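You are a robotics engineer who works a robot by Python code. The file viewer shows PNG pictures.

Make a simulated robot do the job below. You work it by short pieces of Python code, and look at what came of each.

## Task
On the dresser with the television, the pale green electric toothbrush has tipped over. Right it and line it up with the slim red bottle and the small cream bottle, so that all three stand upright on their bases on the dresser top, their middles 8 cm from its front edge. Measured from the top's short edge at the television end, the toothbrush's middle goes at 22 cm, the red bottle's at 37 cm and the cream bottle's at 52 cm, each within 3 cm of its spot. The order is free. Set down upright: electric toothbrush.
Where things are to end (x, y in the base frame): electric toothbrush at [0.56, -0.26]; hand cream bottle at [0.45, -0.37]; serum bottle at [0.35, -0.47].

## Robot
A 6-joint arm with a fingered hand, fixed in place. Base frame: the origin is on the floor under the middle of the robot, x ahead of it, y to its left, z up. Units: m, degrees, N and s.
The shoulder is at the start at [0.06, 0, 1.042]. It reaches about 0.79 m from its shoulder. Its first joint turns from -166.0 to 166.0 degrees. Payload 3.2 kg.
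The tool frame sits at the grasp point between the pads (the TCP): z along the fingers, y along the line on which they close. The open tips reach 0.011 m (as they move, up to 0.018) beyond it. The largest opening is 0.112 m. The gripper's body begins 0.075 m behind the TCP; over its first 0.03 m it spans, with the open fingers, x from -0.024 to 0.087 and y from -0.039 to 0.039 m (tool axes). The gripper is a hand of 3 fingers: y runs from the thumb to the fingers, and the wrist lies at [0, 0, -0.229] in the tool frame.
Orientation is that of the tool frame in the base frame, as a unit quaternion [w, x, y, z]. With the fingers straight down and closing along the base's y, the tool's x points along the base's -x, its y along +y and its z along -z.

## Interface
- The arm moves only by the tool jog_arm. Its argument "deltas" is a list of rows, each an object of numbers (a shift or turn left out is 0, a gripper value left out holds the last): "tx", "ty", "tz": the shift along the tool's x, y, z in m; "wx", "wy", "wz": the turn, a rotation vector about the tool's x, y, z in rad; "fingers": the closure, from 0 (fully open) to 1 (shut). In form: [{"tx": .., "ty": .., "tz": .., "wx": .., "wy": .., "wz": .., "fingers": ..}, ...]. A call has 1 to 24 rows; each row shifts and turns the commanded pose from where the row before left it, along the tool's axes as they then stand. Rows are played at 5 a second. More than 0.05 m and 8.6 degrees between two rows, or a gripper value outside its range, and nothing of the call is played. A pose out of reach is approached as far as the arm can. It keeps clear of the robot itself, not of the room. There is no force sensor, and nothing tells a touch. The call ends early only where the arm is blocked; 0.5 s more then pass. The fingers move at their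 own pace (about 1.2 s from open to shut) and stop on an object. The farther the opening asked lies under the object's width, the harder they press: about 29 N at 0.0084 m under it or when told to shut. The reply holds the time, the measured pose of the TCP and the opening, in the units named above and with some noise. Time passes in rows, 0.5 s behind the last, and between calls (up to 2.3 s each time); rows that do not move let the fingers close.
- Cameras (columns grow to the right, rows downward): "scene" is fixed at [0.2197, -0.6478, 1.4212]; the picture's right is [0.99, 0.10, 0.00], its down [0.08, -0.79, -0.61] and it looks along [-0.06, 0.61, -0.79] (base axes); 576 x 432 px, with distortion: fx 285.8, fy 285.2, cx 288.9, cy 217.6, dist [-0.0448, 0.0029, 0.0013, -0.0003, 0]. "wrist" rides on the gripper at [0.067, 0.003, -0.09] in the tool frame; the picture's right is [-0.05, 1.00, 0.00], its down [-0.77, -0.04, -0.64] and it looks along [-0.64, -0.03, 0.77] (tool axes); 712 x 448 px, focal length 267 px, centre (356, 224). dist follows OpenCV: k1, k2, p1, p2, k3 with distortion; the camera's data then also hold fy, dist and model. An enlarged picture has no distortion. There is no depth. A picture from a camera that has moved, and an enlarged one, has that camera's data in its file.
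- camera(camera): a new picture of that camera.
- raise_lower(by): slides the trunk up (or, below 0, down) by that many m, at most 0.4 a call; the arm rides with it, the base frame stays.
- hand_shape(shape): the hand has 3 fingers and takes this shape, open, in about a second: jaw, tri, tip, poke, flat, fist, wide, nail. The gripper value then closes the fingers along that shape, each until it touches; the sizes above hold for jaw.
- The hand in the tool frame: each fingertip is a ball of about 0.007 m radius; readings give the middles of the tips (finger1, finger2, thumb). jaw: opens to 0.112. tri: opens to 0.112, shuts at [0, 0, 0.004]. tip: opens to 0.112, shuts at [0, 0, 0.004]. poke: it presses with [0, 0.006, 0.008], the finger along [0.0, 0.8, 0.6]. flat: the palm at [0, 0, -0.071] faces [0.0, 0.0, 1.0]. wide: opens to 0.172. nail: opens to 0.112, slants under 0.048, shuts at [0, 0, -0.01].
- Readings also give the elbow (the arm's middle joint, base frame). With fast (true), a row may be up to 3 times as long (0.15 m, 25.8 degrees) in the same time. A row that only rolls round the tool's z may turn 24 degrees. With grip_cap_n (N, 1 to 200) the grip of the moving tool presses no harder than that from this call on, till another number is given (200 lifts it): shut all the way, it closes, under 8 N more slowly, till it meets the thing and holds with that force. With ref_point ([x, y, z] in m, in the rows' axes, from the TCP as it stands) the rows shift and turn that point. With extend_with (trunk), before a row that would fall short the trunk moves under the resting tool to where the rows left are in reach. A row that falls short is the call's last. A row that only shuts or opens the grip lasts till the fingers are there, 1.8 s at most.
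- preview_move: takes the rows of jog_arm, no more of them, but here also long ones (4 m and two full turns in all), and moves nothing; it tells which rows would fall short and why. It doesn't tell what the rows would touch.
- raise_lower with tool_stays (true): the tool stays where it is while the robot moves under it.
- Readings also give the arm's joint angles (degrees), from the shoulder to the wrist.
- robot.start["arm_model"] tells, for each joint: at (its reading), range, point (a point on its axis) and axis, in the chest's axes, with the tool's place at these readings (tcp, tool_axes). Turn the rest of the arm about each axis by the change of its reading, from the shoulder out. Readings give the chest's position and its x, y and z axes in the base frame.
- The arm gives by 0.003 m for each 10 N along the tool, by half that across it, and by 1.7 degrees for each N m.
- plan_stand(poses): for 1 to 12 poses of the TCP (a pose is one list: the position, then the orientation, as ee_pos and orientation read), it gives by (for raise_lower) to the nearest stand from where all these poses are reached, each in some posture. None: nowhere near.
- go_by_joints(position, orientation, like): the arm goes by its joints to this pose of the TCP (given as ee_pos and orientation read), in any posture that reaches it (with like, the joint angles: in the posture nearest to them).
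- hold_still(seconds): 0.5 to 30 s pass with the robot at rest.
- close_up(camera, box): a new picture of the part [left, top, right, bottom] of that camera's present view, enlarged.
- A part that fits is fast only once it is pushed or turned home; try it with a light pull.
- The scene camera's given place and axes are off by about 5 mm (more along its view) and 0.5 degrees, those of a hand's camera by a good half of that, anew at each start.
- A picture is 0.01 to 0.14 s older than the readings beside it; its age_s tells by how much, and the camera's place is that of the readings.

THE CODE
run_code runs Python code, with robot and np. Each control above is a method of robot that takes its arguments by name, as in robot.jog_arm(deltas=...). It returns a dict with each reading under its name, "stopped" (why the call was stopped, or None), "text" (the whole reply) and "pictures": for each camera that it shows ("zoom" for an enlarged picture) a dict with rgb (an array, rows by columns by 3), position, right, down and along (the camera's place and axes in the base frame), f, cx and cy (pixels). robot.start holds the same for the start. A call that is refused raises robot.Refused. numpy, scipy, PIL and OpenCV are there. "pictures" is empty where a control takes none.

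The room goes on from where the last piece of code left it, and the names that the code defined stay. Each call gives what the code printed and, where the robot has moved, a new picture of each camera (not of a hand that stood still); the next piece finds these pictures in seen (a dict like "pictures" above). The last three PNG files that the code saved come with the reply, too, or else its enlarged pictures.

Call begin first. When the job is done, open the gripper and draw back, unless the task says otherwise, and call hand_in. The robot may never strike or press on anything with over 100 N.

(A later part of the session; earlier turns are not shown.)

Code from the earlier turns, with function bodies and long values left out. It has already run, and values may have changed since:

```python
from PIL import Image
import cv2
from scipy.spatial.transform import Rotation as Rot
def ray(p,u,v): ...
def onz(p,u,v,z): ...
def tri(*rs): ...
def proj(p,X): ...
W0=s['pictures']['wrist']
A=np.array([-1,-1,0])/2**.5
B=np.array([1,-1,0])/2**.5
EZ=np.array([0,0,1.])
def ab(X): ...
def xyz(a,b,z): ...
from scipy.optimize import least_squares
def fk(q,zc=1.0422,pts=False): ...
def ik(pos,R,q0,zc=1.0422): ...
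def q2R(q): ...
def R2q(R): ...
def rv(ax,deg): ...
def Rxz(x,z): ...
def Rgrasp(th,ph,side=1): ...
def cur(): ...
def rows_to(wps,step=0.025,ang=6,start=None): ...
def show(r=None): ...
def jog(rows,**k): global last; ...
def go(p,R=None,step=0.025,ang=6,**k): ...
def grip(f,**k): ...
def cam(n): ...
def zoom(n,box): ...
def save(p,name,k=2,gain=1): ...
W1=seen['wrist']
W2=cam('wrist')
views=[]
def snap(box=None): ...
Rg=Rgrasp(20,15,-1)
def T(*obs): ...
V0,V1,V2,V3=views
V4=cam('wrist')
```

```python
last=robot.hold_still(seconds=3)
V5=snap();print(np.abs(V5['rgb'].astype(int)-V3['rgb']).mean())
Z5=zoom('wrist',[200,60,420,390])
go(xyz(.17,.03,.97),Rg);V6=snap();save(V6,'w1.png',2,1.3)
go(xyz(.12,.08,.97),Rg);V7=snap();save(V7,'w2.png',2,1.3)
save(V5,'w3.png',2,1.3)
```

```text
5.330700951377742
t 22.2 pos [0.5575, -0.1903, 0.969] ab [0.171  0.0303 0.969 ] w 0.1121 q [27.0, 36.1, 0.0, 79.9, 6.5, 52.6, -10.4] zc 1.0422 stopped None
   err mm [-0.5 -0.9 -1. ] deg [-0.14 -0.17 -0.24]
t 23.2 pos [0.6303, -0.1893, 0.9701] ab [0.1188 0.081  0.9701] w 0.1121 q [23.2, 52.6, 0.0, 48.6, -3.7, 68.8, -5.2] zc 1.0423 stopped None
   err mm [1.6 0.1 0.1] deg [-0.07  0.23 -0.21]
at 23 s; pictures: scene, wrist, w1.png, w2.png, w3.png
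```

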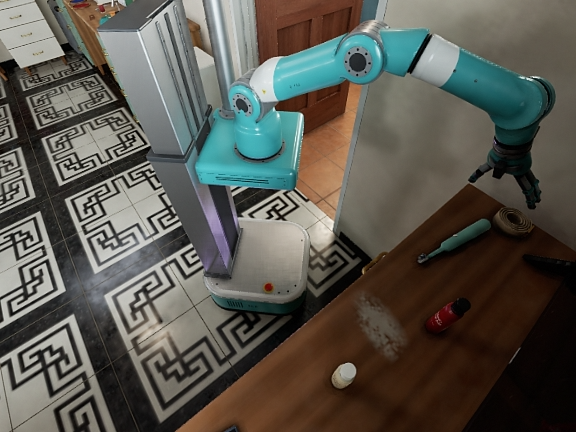

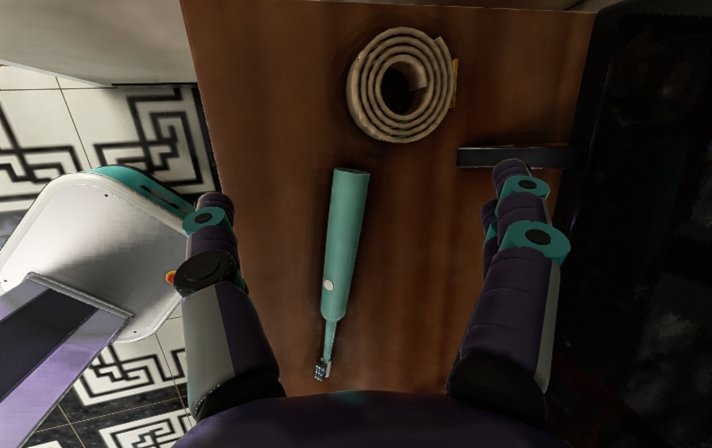

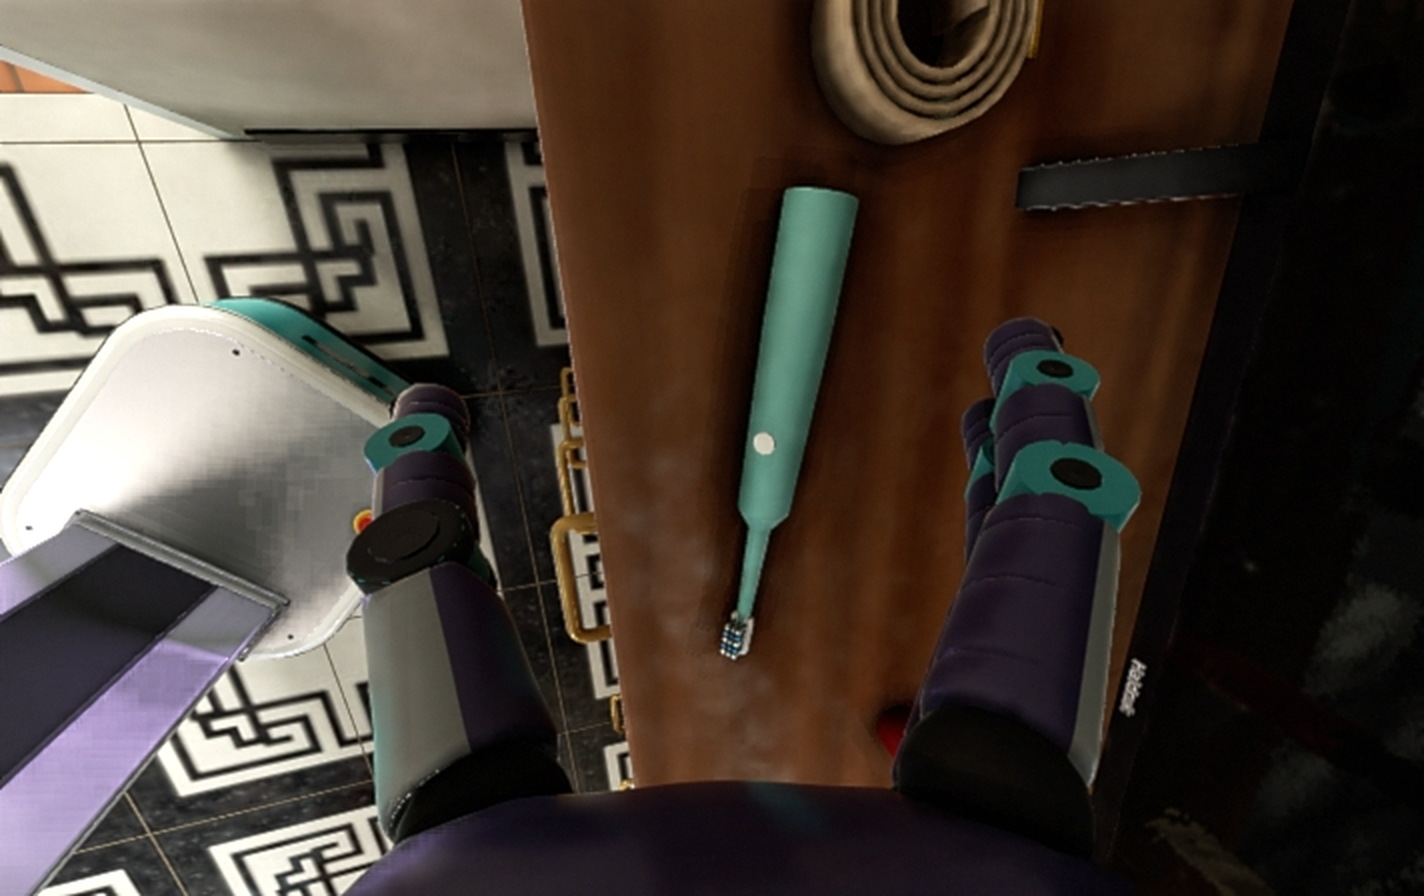

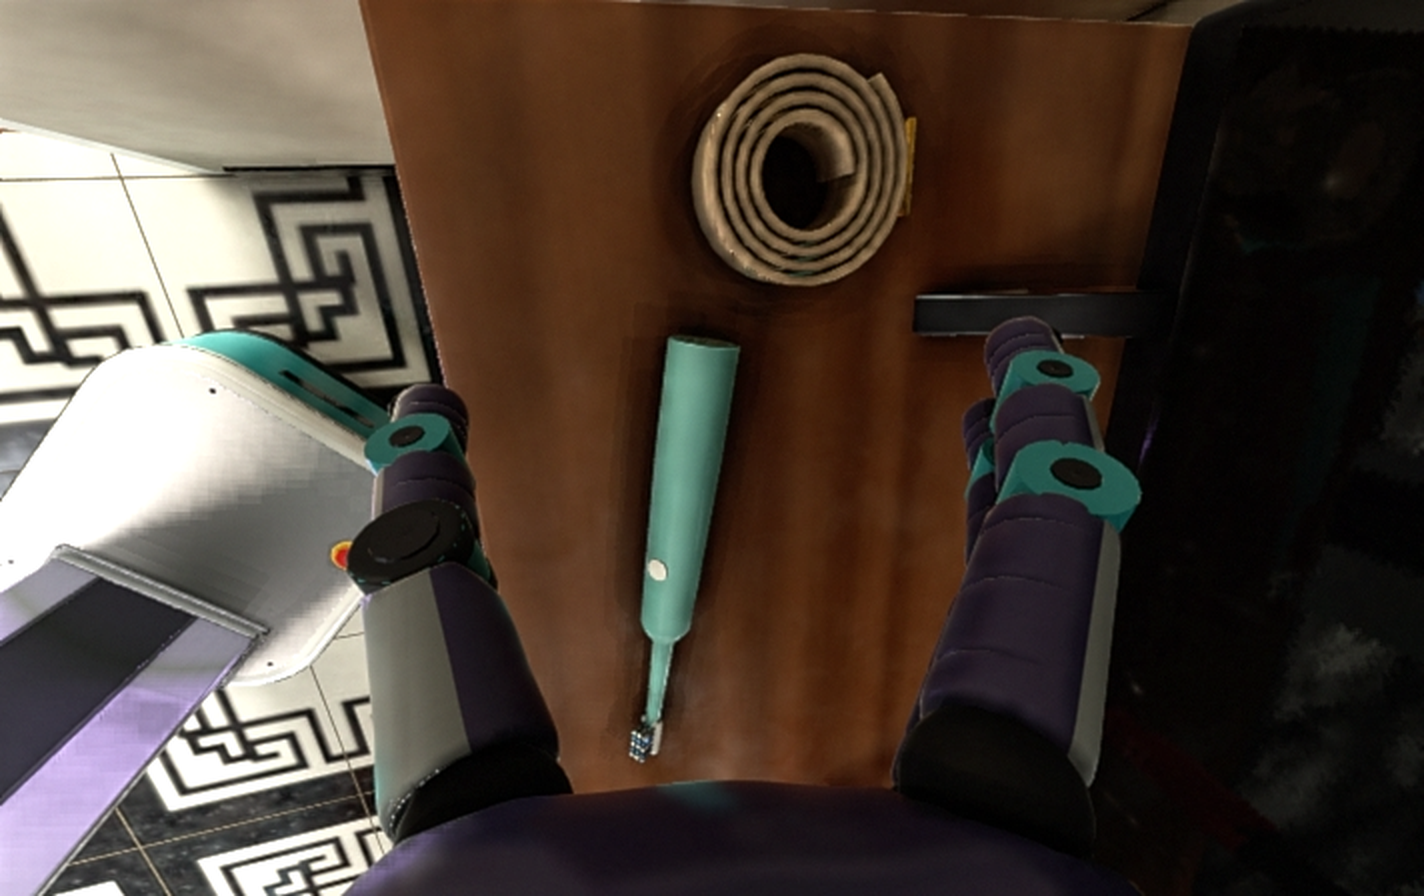

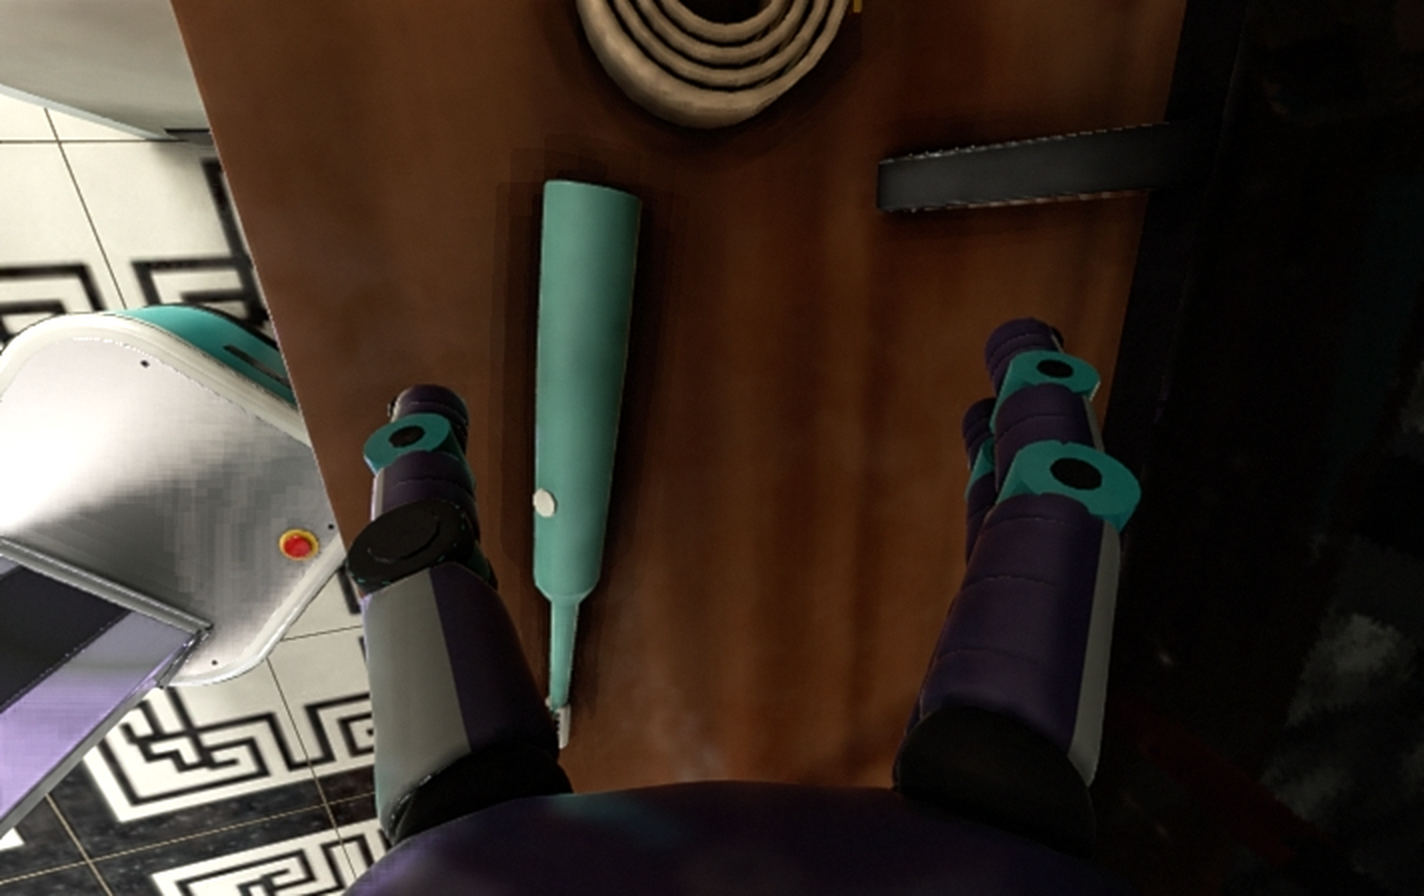

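```python
def edges(p,rows,u0fun,half=40):
    im=p['rgb'].astype(float)
    g=im[...,1]-im[...,0]*0.9
    out=[]
    for v in rows:
        u0=int(u0fun(v));seg=g[v,u0-half:u0+half]
        m=seg>4
        if not m[half]: continue
        l=half
        while l>0 and m[l-1]: l-=1
        r_=half
        while r_<len(m)-1 and m[r_+1]: r_+=1
        def sub(i,j):
            # i inside, j outside
            d=j-i;inn=seg[i-2*d];o=seg[min(max(j+2*d,0),len(seg)-1)];th=(inn+o)/2
            k=i-2*d
            while seg[k+d]>th: k+=d
            return k+d*(seg[k]-th)/(seg[k]-seg[k+d])
        out.append((v,u0-half+sub(l,l-1),u0-half+sub(r_,r_+1)))
    return np.array(out)
E=[(V5,edges(V5,range(105,235,5),lambda v:np.interp(v,[92,296],[296,284]))),
   (V6,edges(V6,range(105,205,5),lambda v:np.interp(v,[96,262],[410,381]))),
   (V7,edges(V7,range(182,272,5),lambda v:np.interp(v,[172,320],[352,332])))]
def res(x):
    P=xyz(.18,x[0],x[1]);d=A+x[2]*B+x[3]*EZ;d/=np.linalg.norm(d);o=[]
    for p,e in E:
        for v,l,r_ in e:
            for u in (l,r_):
                c,dr=ray(p,u,v);n=np.cross(dr,d);n/=np.linalg.norm(n)
                # station along the axis
                t=np.linalg.lstsq(np.c_[d,-dr],c-P,rcond=None)[0][0]
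                o.append(abs((c-P)@n)-(x[4]+x[5]*t))
    return np.array(o)
f=least_squares(res,[.09,.853,-.17,0,.014,0],loss='soft_l1',f_scale=.0005);print(f.x,np.std(f.fun))
print('button',T((V5,543,502),(V6,764,443),(V7,657,570)))
print('base top',T((V5,592,183),(V6,821,188),(V7,703,346)))
print('neck',T((V5,565,600),(V6,760,528),(V7,663,640)))
print('corner',T((V2,457,65),(W0,867,518)))
print('foot',T((V5,879,210),(V6,1018,209),(V7,915,335),(V0,875,230),(V1,1056,219)))
```

```text
[ 0.0916  0.8602 -0.1902 -0.0286  0.014  -0.011 ] 0.0003028742751739503
button (array([0.2137, 0.0752, 0.8713]), array([0.0004, 0.0005, 0.0005]))
base top (array([0.1175, 0.1016, 0.8686]), array([0.0016, 0.0022, 0.002 ]))
neck (array([0.2595, 0.0761, 0.8607]), array([0.0005, 0.0004, 0.0006]))
corner (array([-0.0014,  0.0017,  0.8371]), array([0.0002, 0.0002]))
foot (array([0.1249, 0.2088, 0.8486]), array([0.0006, 0.0011, 0.0012, 0.0017, 0.0005]))
at 23 s; pictures: none, as the robot has not moved
```

```python
allv=[W0,W1,V0,V1,V2,V5,V6,V7]
# mount
p0,R0=V5['tool'];Rc=lambda p:np.c_[p['right'],p['down'],p['along']]
for v in views: print((v['tool'][1].T@(v['position']-v['tool'][0])).round(4),Rot.from_matrix(v['tool'][1].T@Rc(v)).as_rotvec(degrees=True).round(2))
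mask=np.full((448,712),255,np.uint8)
cv2.fillPoly(mask,[np.array([(165,448),(160,270),(175,205),(195,185),(245,185),(250,290),(290,385),(440,385),(475,280),(475,195),(490,150),(540,150),(580,235),(560,448)])],0)
sift=cv2.SIFT_create(contrastThreshold=0.015)
def feats(p):
    g=cv2.cvtColor(p['rgb'],cv2.COLOR_RGB2GRAY);g=cv2.resize(g,None,fx=2,fy=2,interpolation=cv2.INTER_CUBIC)
    g=(255*(g/255.)**.6).astype(np.uint8)
    k,d=sift.detectAndCompute(g,cv2.resize(mask,None,fx=2,fy=2));return np.array([(a.pt[0]/2-.375,a.pt[1]/2-.375) for a in k]),d
F=[feats(p) for p in allv]
bf=cv2.BFMatcher()
par={}
def find(x):
    while par.setdefault(x,x)!=x: x=par[x]
    return x
for i in range(len(allv)):
    for j in range(i+1,len(allv)):
        n=0
        for m,m2 in bf.knnMatch(F[i][1],F[j][1],k=2):
            if m.distance<.75*m2.distance:
                r1=ray(allv[i],*F[i][0][m.queryIdx]);r2=ray(allv[j],*F[j][0][m.trainIdx])
                x,e=tri(r1,r2);dd=(x-r1[0])@r1[1]
                if .1<dd<3 and e[0]/dd<.008 and -.3<x[2]<1.3:
                    par[find((i,m.queryIdx))]=find((j,m.trainIdx));n+=1
        print(i,j,n,end=' | ')
tr={}
for k in list(par): tr.setdefault(find(k),[]).append(k)
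tr=[t for t in tr.values() if len({a for a,b in t})==len(t)]
print(len(tr),sum(len(t)>2 for t in tr))
```

```text
[ 0.0664  0.0036 -0.09  ] [-30.35 -31.82  88.73]
[ 0.0658  0.0023 -0.0892] [-30.27 -31.72  88.68]
[ 0.0658  0.0019 -0.0902] [-30.31 -31.85  88.7 ]
[ 0.0671  0.0023 -0.0891] [-30.3  -31.78  88.67]
[ 0.0667  0.0041 -0.0897] [-30.41 -31.86  88.57]
[ 0.0671  0.0025 -0.0903] [-30.45 -31.83  88.62]
[ 0.066   0.0016 -0.0898] [-30.39 -31.74  88.67]
0 1 9 | 0 2 6 | 0 3 19 | 0 4 4 | 0 5 3 | 0 6 4 | 0 7 4 | 1 2 49 | 1 3 56 | 1 4 28 | 1 5 34 | 1 6 39 | 1 7 25 | 2 3 270 | 2 4 279 | 2 5 163 | 2 6 260 | 2 7 287 | 3 4 250 | 3 5 133 | 3 6 308 | 3 7 228 | 4 5 127 | 4 6 220 | 4 7 264 | 5 6 169 | 5 7 197 | 6 7 256 | 1027 460
at 23 s; pictures: none, as the robot has not moved
```

```python
from scipy.sparse import lil_matrix
rng=np.random.default_rng(0)
trs=[t for t in tr if len(t)>2 or any(a<2 for a,b in t)]
obs=[];X0=[]
for t in trs:
    x,e=tri(*[ray(allv[a],*F[a][0][b]) for a,b in t])
    dd=np.linalg.norm(x-allv[t[0][0]]['position'])
    if max(e)/dd>.012 or dd>2.5: continue
    for a,b in t: obs.append((a,len(X0),*F[a][0][b]))
    X0.append(x)
man=[[(2,875,230),(3,1056,219),(5,879,210),(6,1018,209),(7,915,335),(4,939,366)],[(4,457,65),(0,867,518)],[(2,768,558),(3,921,585),(4,816,700),(1,1196,183)],[(5,543,502),(6,764,443),(7,657,570)]]
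nm=len(X0)
for m in man:
    for a,u,v in m: obs.append((a,len(X0),u/2-.25,v/2-.25))
    X0.append(tri(*[ray(allv[a],u/2,v/2) for a,u,v in m])[0])
obs=np.array(obs);X0=np.array(X0);oa=obs[:,0].astype(int);ob=obs[:,1].astype(int);nv=len(allv)
P0=np.array([p['position'] for p in allv]);RC0=np.array([Rc(p) for p in allv])
def cams(x):
    mt,mr=x[:3],x[3:6];d=x[6:6+6*nv].reshape(nv,6)
    P=P0+RC0@mt+d[:,:3];R=Rot.from_rotvec(d[:,3:]).as_matrix()@RC0@Rot.from_rotvec(mr).as_matrix()
    return P,R,d
def resb(x):
    P,R,d=cams(x);X=x[6+6*nv:].reshape(-1,3)
    c=np.einsum('nji,nj->ni',R[oa],X[ob]-P[oa])
    e=(c[:,:2]/c[:,2:]*267+[356,224]-obs[:,2:])/.3
    n=np.linalg.norm(e,axis=1,keepdims=True);e=e*np.sqrt(np.log1p(n**2/2)*2)/np.maximum(n,1e-9)
    return np.r_[e.ravel(),x[:3]/.003,x[3:6]/.005,(d[:,:3]/.0007).ravel(),(d[:,3:]/.003).ravel()]
x0=np.r_[np.zeros(6+6*nv),X0.ravel()]
Sp=lil_matrix((2*len(obs)+6+6*nv,len(x0)),dtype=int)
for k in range(len(obs)):
    Sp[2*k:2*k+2,:6]=1;Sp[2*k:2*k+2,6+6*oa[k]:12+6*oa[k]]=1;Sp[2*k:2*k+2,6+6*nv+3*ob[k]:9+6*nv+3*ob[k]]=1
Sp[2*len(obs):,:6+6*nv]=1
from scipy.optimize._numdiff import approx_derivative,group_columns
import scipy.sparse as sp, scipy.sparse.linalg as spl
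Sp=Sp.tocsr();gr=group_columns(Sp);x=x0.copy();lam=1e-3
for it in range(40):
    r_=resb(x);J=approx_derivative(resb,x,method='2-point',abs_step=1e-7,sparsity=(Sp,gr));H=(J.T@J).tocsc()
    while lam<1e4:
        dx=-spl.spsolve(H+lam*sp.diags(H.diagonal()+1e-6),J.T@r_)
        if (resb(x+dx)**2).sum()<(r_**2).sum(): x=x+dx;lam=max(lam/5,1e-9);break
        lam*=5
print((resb(x0)**2).sum(),(resb(x)**2).sum(),len(obs))
print('mount',x[:3],np.degrees(x[3:6]));P,R,d=cams(x);print(d[:,:3]*1000,np.degrees(d[:,3:]))
X=x[6+6*nv:].reshape(-1,3);Xa=np.array([ab(k) for k in X]);print(Xa[nm:])
fl=Xa[np.abs(Xa[:,2])<.1];print('floor',len(fl),np.median(fl[:,2]))
top=Xa[(Xa[:,2]>.82)&(Xa[:,2]<.86)&(Xa[:,1]>0)];print(top[np.argsort(top[:,2])])
mount=x[:6].copy()
def fixed(p,P_,R_): q=dict(p);q['position']=P_;q['right'],q['down'],q['along']=R_.T;return q
allf=[fixed(p,P[i],R[i]) for i,p in enumerate(allv)]
E=[(allf[5+i],e[1]) for i,e in enumerate(E)]
f=least_squares(res,[.09,.853,-.17,0,.014,0],loss='soft_l1',f_scale=.0005);print(f.x,np.std(f.fun))
```

```text
7026.323456908391 2030.0085974267424 1953
mount [-0.0008  0.001  -0.0009] [-0.2727  0.0098  0.0859]
[[ 0.0857 -0.0305  0.2674]
 [ 0.098   0.3188 -0.5223]
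 [-0.0332  0.2519 -0.5524]
 [-0.6135  0.1482  0.7735]
 [-0.2735  0.0129  0.0161]
 [-0.1169  0.0777  0.1731]
 [-0.5406 -0.6495 -0.2946]
 [ 1.4087 -0.1109  0.1483]] [[ 0.0229 -0.0658 -0.1503]
 [-0.0744 -0.2114  0.2702]
 [-0.028   0.2038  0.0231]
 [ 0.015  -0.0739 -0.0431]
 [-0.0029  0.1432  0.0218]
 [ 0.0573 -0.0359 -0.0263]
 [ 0.0038 -0.1236 -0.0769]
 [ 0.0594  0.158   0.0089]]
[[0.127  0.2069 0.8507]
 [0.0036 0.0016 0.8469]
 [0.3163 0.1417 0.8612]
 [0.2153 0.0741 0.8724]]
floor 388 -0.003157307990333224
[[0.0864 0.1206 0.8296]
 [0.0557 0.2218 0.8411]
 [0.2384 0.0939 0.8445]
 [0.0598 0.16   0.8461]
 [0.2401 0.2131 0.8466]
 [0.0036 0.0016 0.8469]
 [0.1238 0.2065 0.847 ]
 [0.3555 0.2097 0.8481]
 [0.4775 0.0501 0.8487]
 [0.6085 0.4218 0.849 ]
 [0.4821 0.0684 0.8493]
 [0.127  0.2069 0.8507]
 [0.2487 0.1348 0.8557]
 [0.3121 0.1353 0.856 ]
 [0.2941 0.1493 0.8585]
 [0.2303 0.144  0.8591]
 [0.2627 0.0675 0.8597]]
[ 0.0906  0.8631 -0.1928 -0.0256  0.0139 -0.011 ] 0.0002640764121781226
at 23 s; pictures: none, as the robot has not moved
```

```python
ZT=0.8485
U=A-0.193*B-0.012*EZ;U/=np.linalg.norm(U)
N=np.cross(EZ,U);N/=np.linalg.norm(N);print(U,N,N@B)
G=xyz(.183,.0906-.003*.193,.8628)
def Rg2(th,ph):
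    th,ph=np.radians([th,ph]);up=np.cross(U,N)
    dn=-np.cos(ph)*up+np.sin(ph)*N
    return Rxz(U,np.cos(th)*dn-np.sin(th)*U)
for th,ph in [(0,8),(0,10),(0,12),(3,10),(5,8),(5,10),(8,10),(10,8)]:
    R=Rg2(th,ph);q,e=ik(G-.004*R[:,2],R,[28,70,0,35,-20,70,-170]);q2,e2=ik(G-.08*R[:,2],R,q);print(th,ph,q.round(0),round(e,4),q2.round(0),round(e2,4))
for yaw in (0,-10,-20,-30,-40):
  for zc in (1.0422,.95):
    d=rv(EZ,yaw)@B;R=Rxz(EZ,d*np.cos(np.radians(3))-EZ*np.sin(np.radians(3)))
    q,e=ik(xyz(.22,.08,.915),R,[10,60,0,90,-130,90,-140],zc);print('place',yaw,zc,q.round(0),round(e,4),[ab(k).round(3) for k in fk(q,zc,True)[2][3:6:2]])
```

```text
[-0.8282 -0.5603 -0.0118] [ 0.5603 -0.8283  0.    ] 0.9818801665425682
0 8 [  23.   72.    0.   28.  -29.   87. -171.] 0.0 [  22.   66.    0.   22.  -35.  101. -178.] 0.0
0 10 [  22.   68.    0.   37.  -28.   79. -167.] 0.0 [  22.   60.    0.   36.  -32.   90. -171.] 0.0
0 12 [  22.   65.    0.   43.  -27.   73. -164.] 0.0 [  21.   56.    0.   44.  -30.   82. -167.] 0.0
3 10 [  24.   65.    0.   43.  -23.   73. -167.] 0.0 [  23.   56.    0.   44.  -26.   82. -170.] 0.0
5 8 [  25.   66.    0.   41.  -20.   75. -170.] 0.0 [  25.   57.    0.   41.  -24.   85. -174.] 0.0
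5 10 [  24.   63.    0.   46.  -20.   70. -168.] 0.0 [  24.   54.    0.   48.  -23.   78. -171.] 0.0
8 10 [  25.   61.    0.   50.  -15.   65. -169.] 0.0 [  26.   52.    0.   54.  -17.   73. -172.] 0.0
10 8 [  27.   62.    0.   48.  -12.   67. -173.] 0.0 [  27.   53.    0.   51.  -15.   75. -175.] 0.0
place 0 1.0422 [  16.   57.    0.  112. -178.   92. -123.] 0.0 [array([ 0.261, -0.223,  1.176]), array([ 0.22 , -0.148,  0.927])]
place 0 0.95 [  16.   40.    0.  117. -171.   79. -124.] 0.0 [array([ 0.284, -0.266,  1.154]), array([ 0.22 , -0.148,  0.927])]
place -10 1.0422 [  11.   58.    0.  106. -161.   90. -128.] 0.0 [array([ 0.238, -0.232,  1.169]), array([ 0.18 , -0.145,  0.927])]
place -10 0.95 [  11.   43.    0.  110. -155.   81. -133.] 0.0 [array([ 0.263, -0.269,  1.144]), array([ 0.18 , -0.145,  0.927])]
place -20 1.0422 [   8.   61.    0.   97. -146.   90. -136.] 0.0 [array([ 0.221, -0.238,  1.156]), array([ 0.142, -0.135,  0.927])]
place -20 0.95 [   8.   46.    0.  102. -141.   84. -143.] 0.0 [array([ 0.244, -0.268,  1.13 ]), array([ 0.142, -0.135,  0.927])]
place -30 1.0422 [   5.   65.    0.   86. -134.   93. -146.] 0.0 [array([ 0.207, -0.24 ,  1.137]), array([ 0.106, -0.118,  0.927])]
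place -30 0.95 [   5.   51.    0.   90. -131.   90. -154.] 0.0 [array([ 0.227, -0.263,  1.11 ]), array([ 0.106, -0.118,  0.927])]
place -40 1.0422 [   4.   70.    0.   71. -125.   99. -159.] 0.0 [array([ 0.198, -0.238,  1.11 ]), array([ 0.073, -0.095,  0.927])]
place -40 0.95 [   4.   57.    0.   77. -124.   98. -166.] 0.0 [array([ 0.213, -0.255,  1.083]), array([ 0.073, -0.095,  0.927])]
at 23 s; pictures: none, as the robot has not moved
```

```python
last=robot.raise_lower(by=0.045);show()
jog([{'wz':np.radians(-14)}]*10);show()
RG=Rg2(3,11)
TG=G-.004*RG[:,2]
rows=rows_to([(TG-.07*RG[:,2],RG)],step=.02,ang=5)
print(robot.preview_move(deltas=rows)['text'])
jog(rows);grip(.5)
go(TG-.07*RG[:,2],RG)
def fix(p):
    R=Rc(p);return fixed(p,p['position']+R@mount[:3],R@Rot.from_rotvec(mount[3:]).as_matrix())
def overlay(p,pts,name,k=2,gain=1.3):
    im=cv2.resize(np.clip(p['rgb']*float(gain),0,255).astype(np.uint8),None,fx=k,fy=k,interpolation=cv2.INTER_CUBIC)
    for X in pts:
        u,v=(proj(p,X)+.5)*k-.5
        if abs(u)<1e4 and abs(v)<1e4: cv2.circle(im,(int(round(u)),int(round(v))),3,(255,255,0),-1)
    Image.fromarray(im).save(name)
V8=snap()
overlay(fix(V8),[G+U*t+N*k*.014 for t in (-.065,-.03,0,.03,.07) for k in (-1,0,1)],'w.png')
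```

```text
t 24.3 pos [0.6306, -0.1896, 1.0137] ab [0.1188 0.0815 1.0137] w 0.1121 q [23.2, 52.4, 0.0, 48.7, -3.6, 68.7, -5.3] zc 1.0866 stopped None
t 26.7 pos [0.6309, -0.1894, 1.0142] ab [0.1184 0.0815 1.0142] w 0.1121 q [23.2, 52.9, 0.0, 47.6, -4.1, 69.9, -145.8] zc 1.0866 stopped None
every row is in reach
fingertips at the last pose, as now bent (base frame): [[0.537, -0.186, 0.918], [0.554, -0.175, 0.92], [0.614, -0.284, 0.944]]
t 30.4 pos [0.5794, -0.2313, 0.9339] ab [0.1845 0.0747 0.9339] w 0.0552 q [23.0, 57.1, 0.0, 53.2, -22.0, 68.7, -164.3] zc 1.0866 stopped None
[[0.01, 0.034, 0.0034], [-0.01, 0.0339, 0.0047], [-0.0001, -0.0371, 0.0033]]
t 30.9 pos [0.5777, -0.2319, 0.9358] ab [0.1861 0.074  0.9358] w 0.0557 q [22.9, 56.8, 0.0, 53.5, -22.3, 68.3, -164.5] zc 1.0866 stopped None
   err mm [-1.7  0.1  0.5] deg [-0.38 -0.27  0.19]
at 31 s; pictures: scene, wrist, w.png
```

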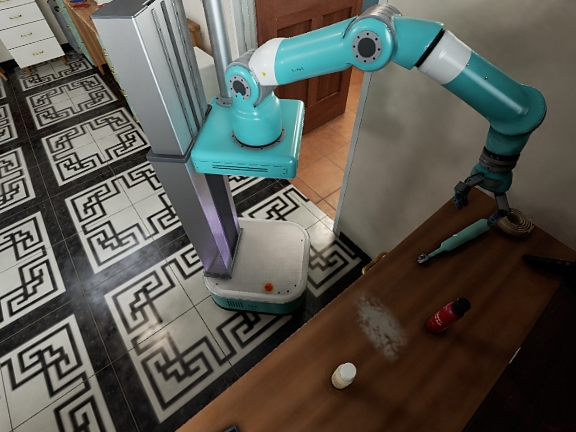

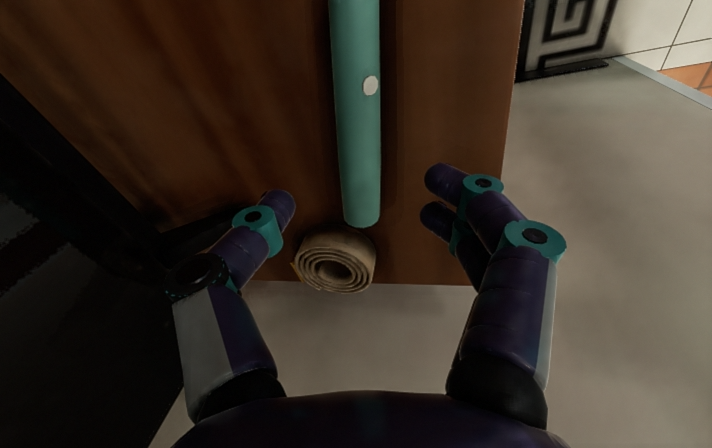

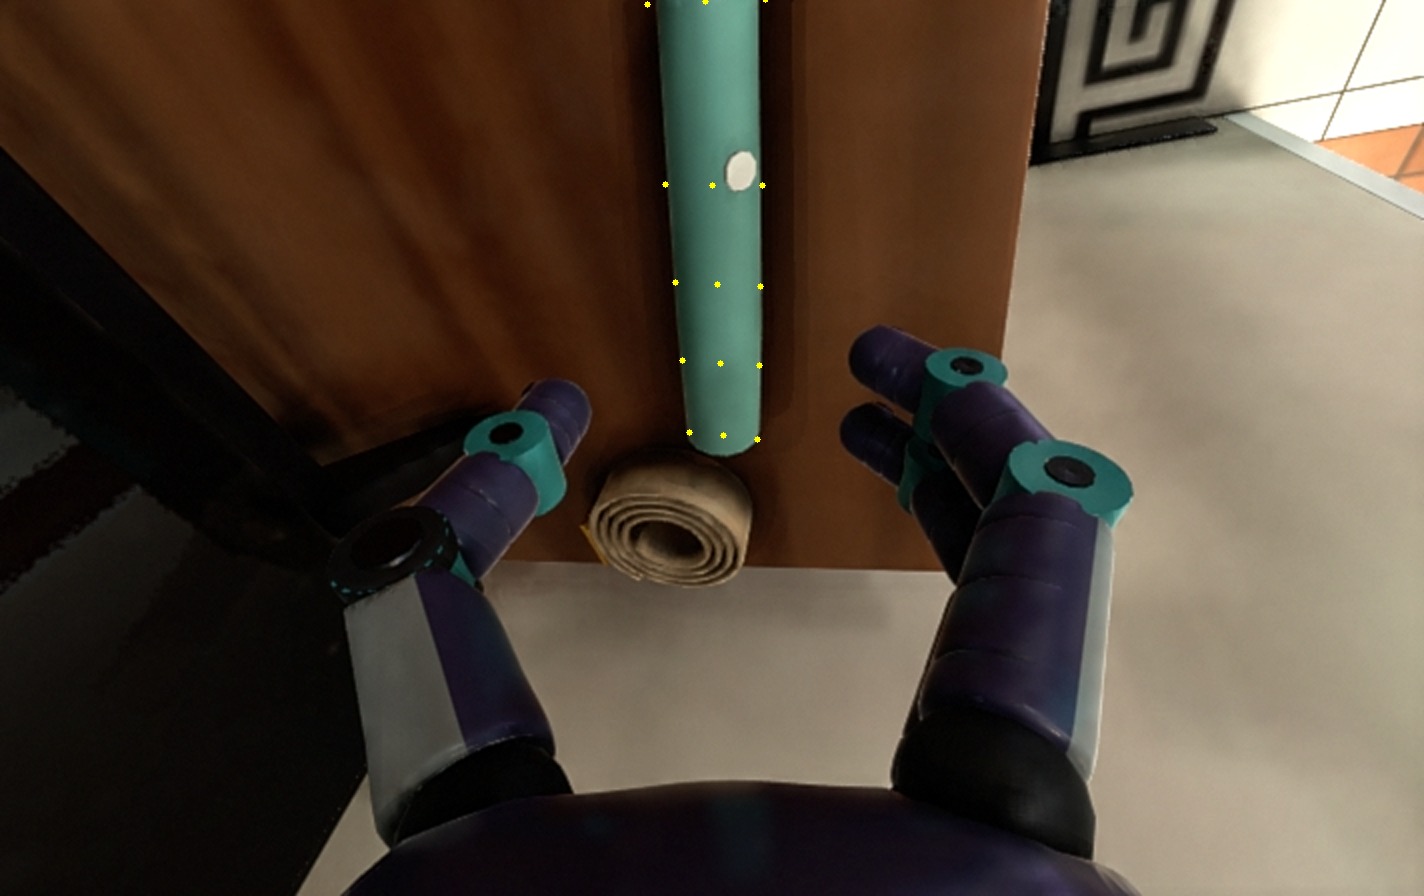

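```python
grip(.58)
go(TG-.025*RG[:,2],RG,step=.012)
V9=snap()
print('button',T((allf[6],764,443),(allf[7],657,570),(fix(V8),741,171)))
go(TG-.002*RG[:,2],RG,step=.006)
last=robot.hold_still(seconds=.5);show()
p,R=cur();print([ab(p+R@np.array(t)) for t in last['fingertips']])
V10=snap()
overlay(fix(V10),[G+U*t+N*k*.014 for t in (-.065,-.03,0,.03,.07) for k in (-1,0,1)],'w.png')
Z=zoom('scene',[410,175,530,265]);save(Z,'s.png',2,1.5)
```

```text
t 31.9 pos [0.5776, -0.2319, 0.9357] ab [0.1862 0.0739 0.9357] w 0.0462 q [22.9, 56.8, 0.0, 53.5, -22.3, 68.3, -164.5] zc 1.0866 stopped None
[[0.0097, 0.0289, 0.0039], [-0.01, 0.029, 0.0031], [-0.0001, -0.0316, 0.0029]]
t 33.2 pos [0.5893, -0.2368, 0.8918] ab [0.1814 0.0856 0.8918] w 0.0466 q [23.1, 64.0, 0.0, 48.5, -21.1, 66.1, -164.0] zc 1.0866 stopped None
   err mm [2.7 0.7 0.6] deg [ 0.16 -0.   -0.04]
button (array([0.2164, 0.0743, 0.8705]), array([0.0006, 0.0001, 0.0005]))
t 34.4 pos [0.5884, -0.2426, 0.8686] ab [0.1861 0.0891 0.8686] w 0.0466 q [23.7, 66.9, 0.0, 47.8, -20.2, 63.4, -163.6] zc 1.0866 stopped None
   err mm [-1.9 -2.3 -0.1] deg [ 0.16 -0.   -0.04]
t 34.9 pos [0.5885, -0.2425, 0.8685] ab [0.186  0.0891 0.8685] w 0.0471 q [23.6, 66.9, 0.0, 47.7, -20.2, 63.4, -163.7] zc 1.0866 stopped None
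[array([0.1903, 0.059 , 0.8581]), array([0.1697, 0.0625, 0.8594]), array([0.1918, 0.1201, 0.8716])]
at 35 s; pictures: scene, wrist, w.png, s.png
```

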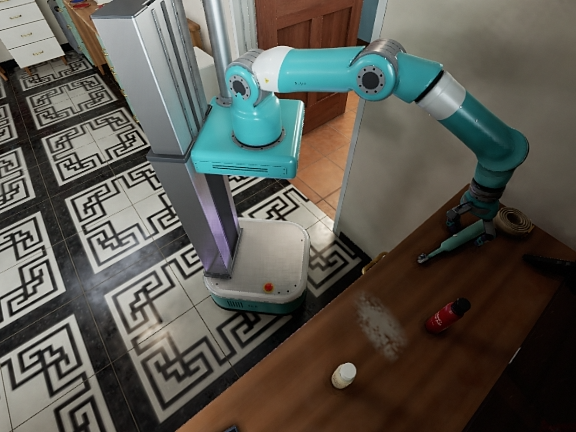

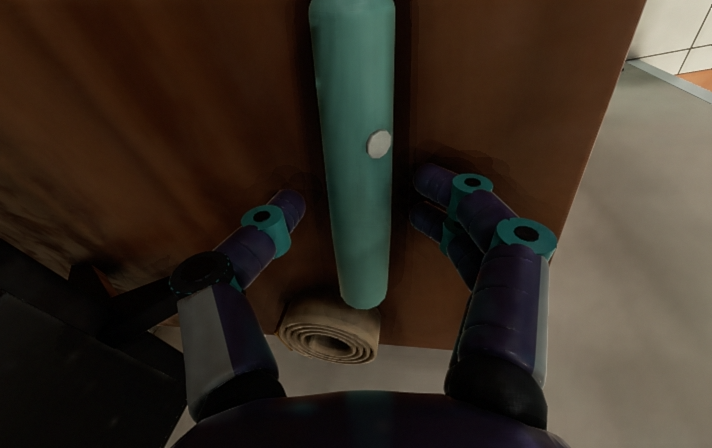

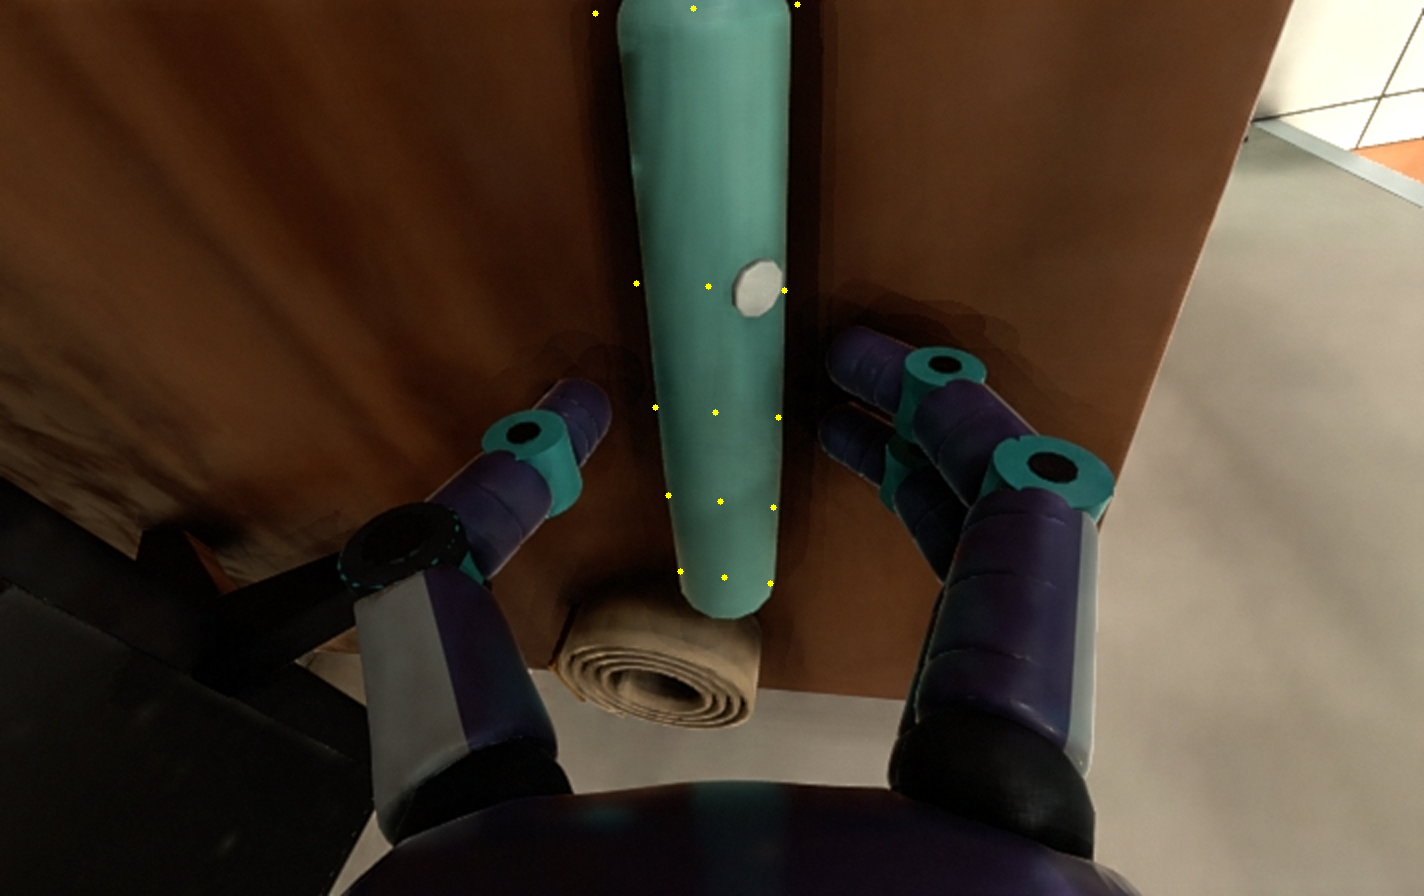

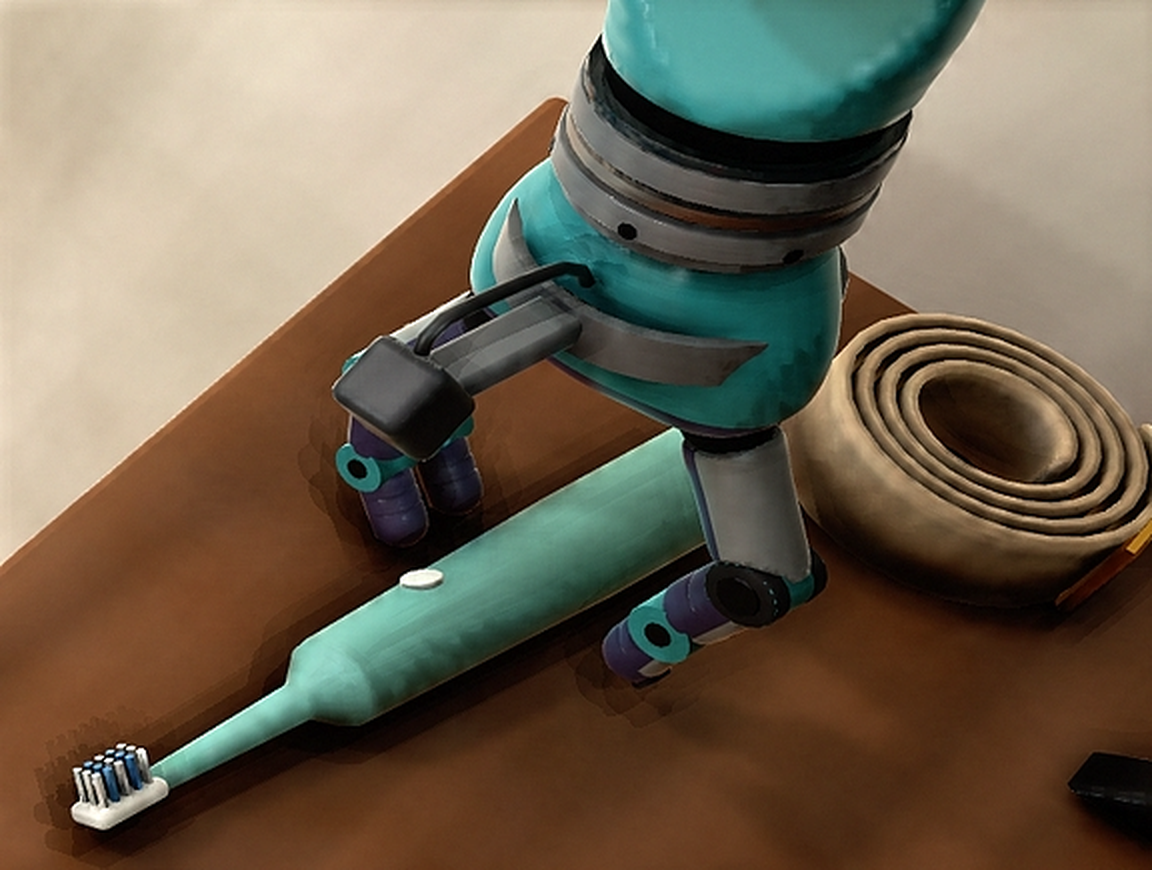

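```python
jog([{'tx':-.002,'tz':.001,'fingers':.66},{'tx':-.002,'tz':.0015},{}]);show()
p,R=cur();print([ab(p+R@np.array(t)) for t in last['fingertips']])
grip(1.0,grip_cap_n=20)
last=robot.hold_still(seconds=.5);show();print(last['fingertips'])
V11=snap();save(V11,'w0.png',2,1.3)
def rel(dp,step=.01,**k):
    p,R=cur();jog(rows_to([(p+np.array(dp),R)],step),**k);show()
rel([0,0,.015],.005)
print(last['fingertips'])
V12=snap();save(V12,'w.png',2,1.3)
Z=zoom('scene',[410,170,530,260]);save(Z,'s.png',2,1.5)
```

```text
t 35.9 pos [0.5923, -0.2382, 0.8665] ab [0.1802 0.0887 0.8665] w 0.0379 q [23.2, 67.7, 0.0, 46.2, -20.5, 64.3, -163.5] zc 1.0866 stopped None
[array([0.1848, 0.0642, 0.8568]), array([0.1656, 0.0665, 0.857 ]), array([0.185 , 0.1171, 0.8675])]
t 37.0 pos [0.5928, -0.2393, 0.8658] ab [0.1807 0.0899 0.8658] w 0.0219 q [23.2, 67.8, 0.0, 46.3, -20.5, 64.2, -163.5] zc 1.0866 stopped None
[[0.0104, 0.0173, 0.0037], [-0.0098, 0.0164, 0.0041], [-0.0004, -0.0179, 0.0022]]
t 37.5 pos [0.5929, -0.2393, 0.8659] ab [0.1806 0.0899 0.8659] w 0.0223 q [23.2, 67.8, 0.0, 46.2, -20.5, 64.2, -163.5] zc 1.0866 stopped None
[[0.0104, 0.0173, 0.0037], [-0.0098, 0.0164, 0.0041], [-0.0004, -0.0179, 0.0022]]
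t 38.6 pos [0.5936, -0.238, 0.8816] ab [0.1792 0.0895 0.8816] w 0.0223 q [23.2, 66.5, 0.0, 45.5, -21.2, 66.6, -164.3] zc 1.0866 stopped None
[[0.0104, 0.0173, 0.0037], [-0.0098, 0.0164, 0.0041], [-0.0004, -0.0179, 0.0022]]
at 39 s; pictures: scene, wrist, w0.png, w.png, s.png
```

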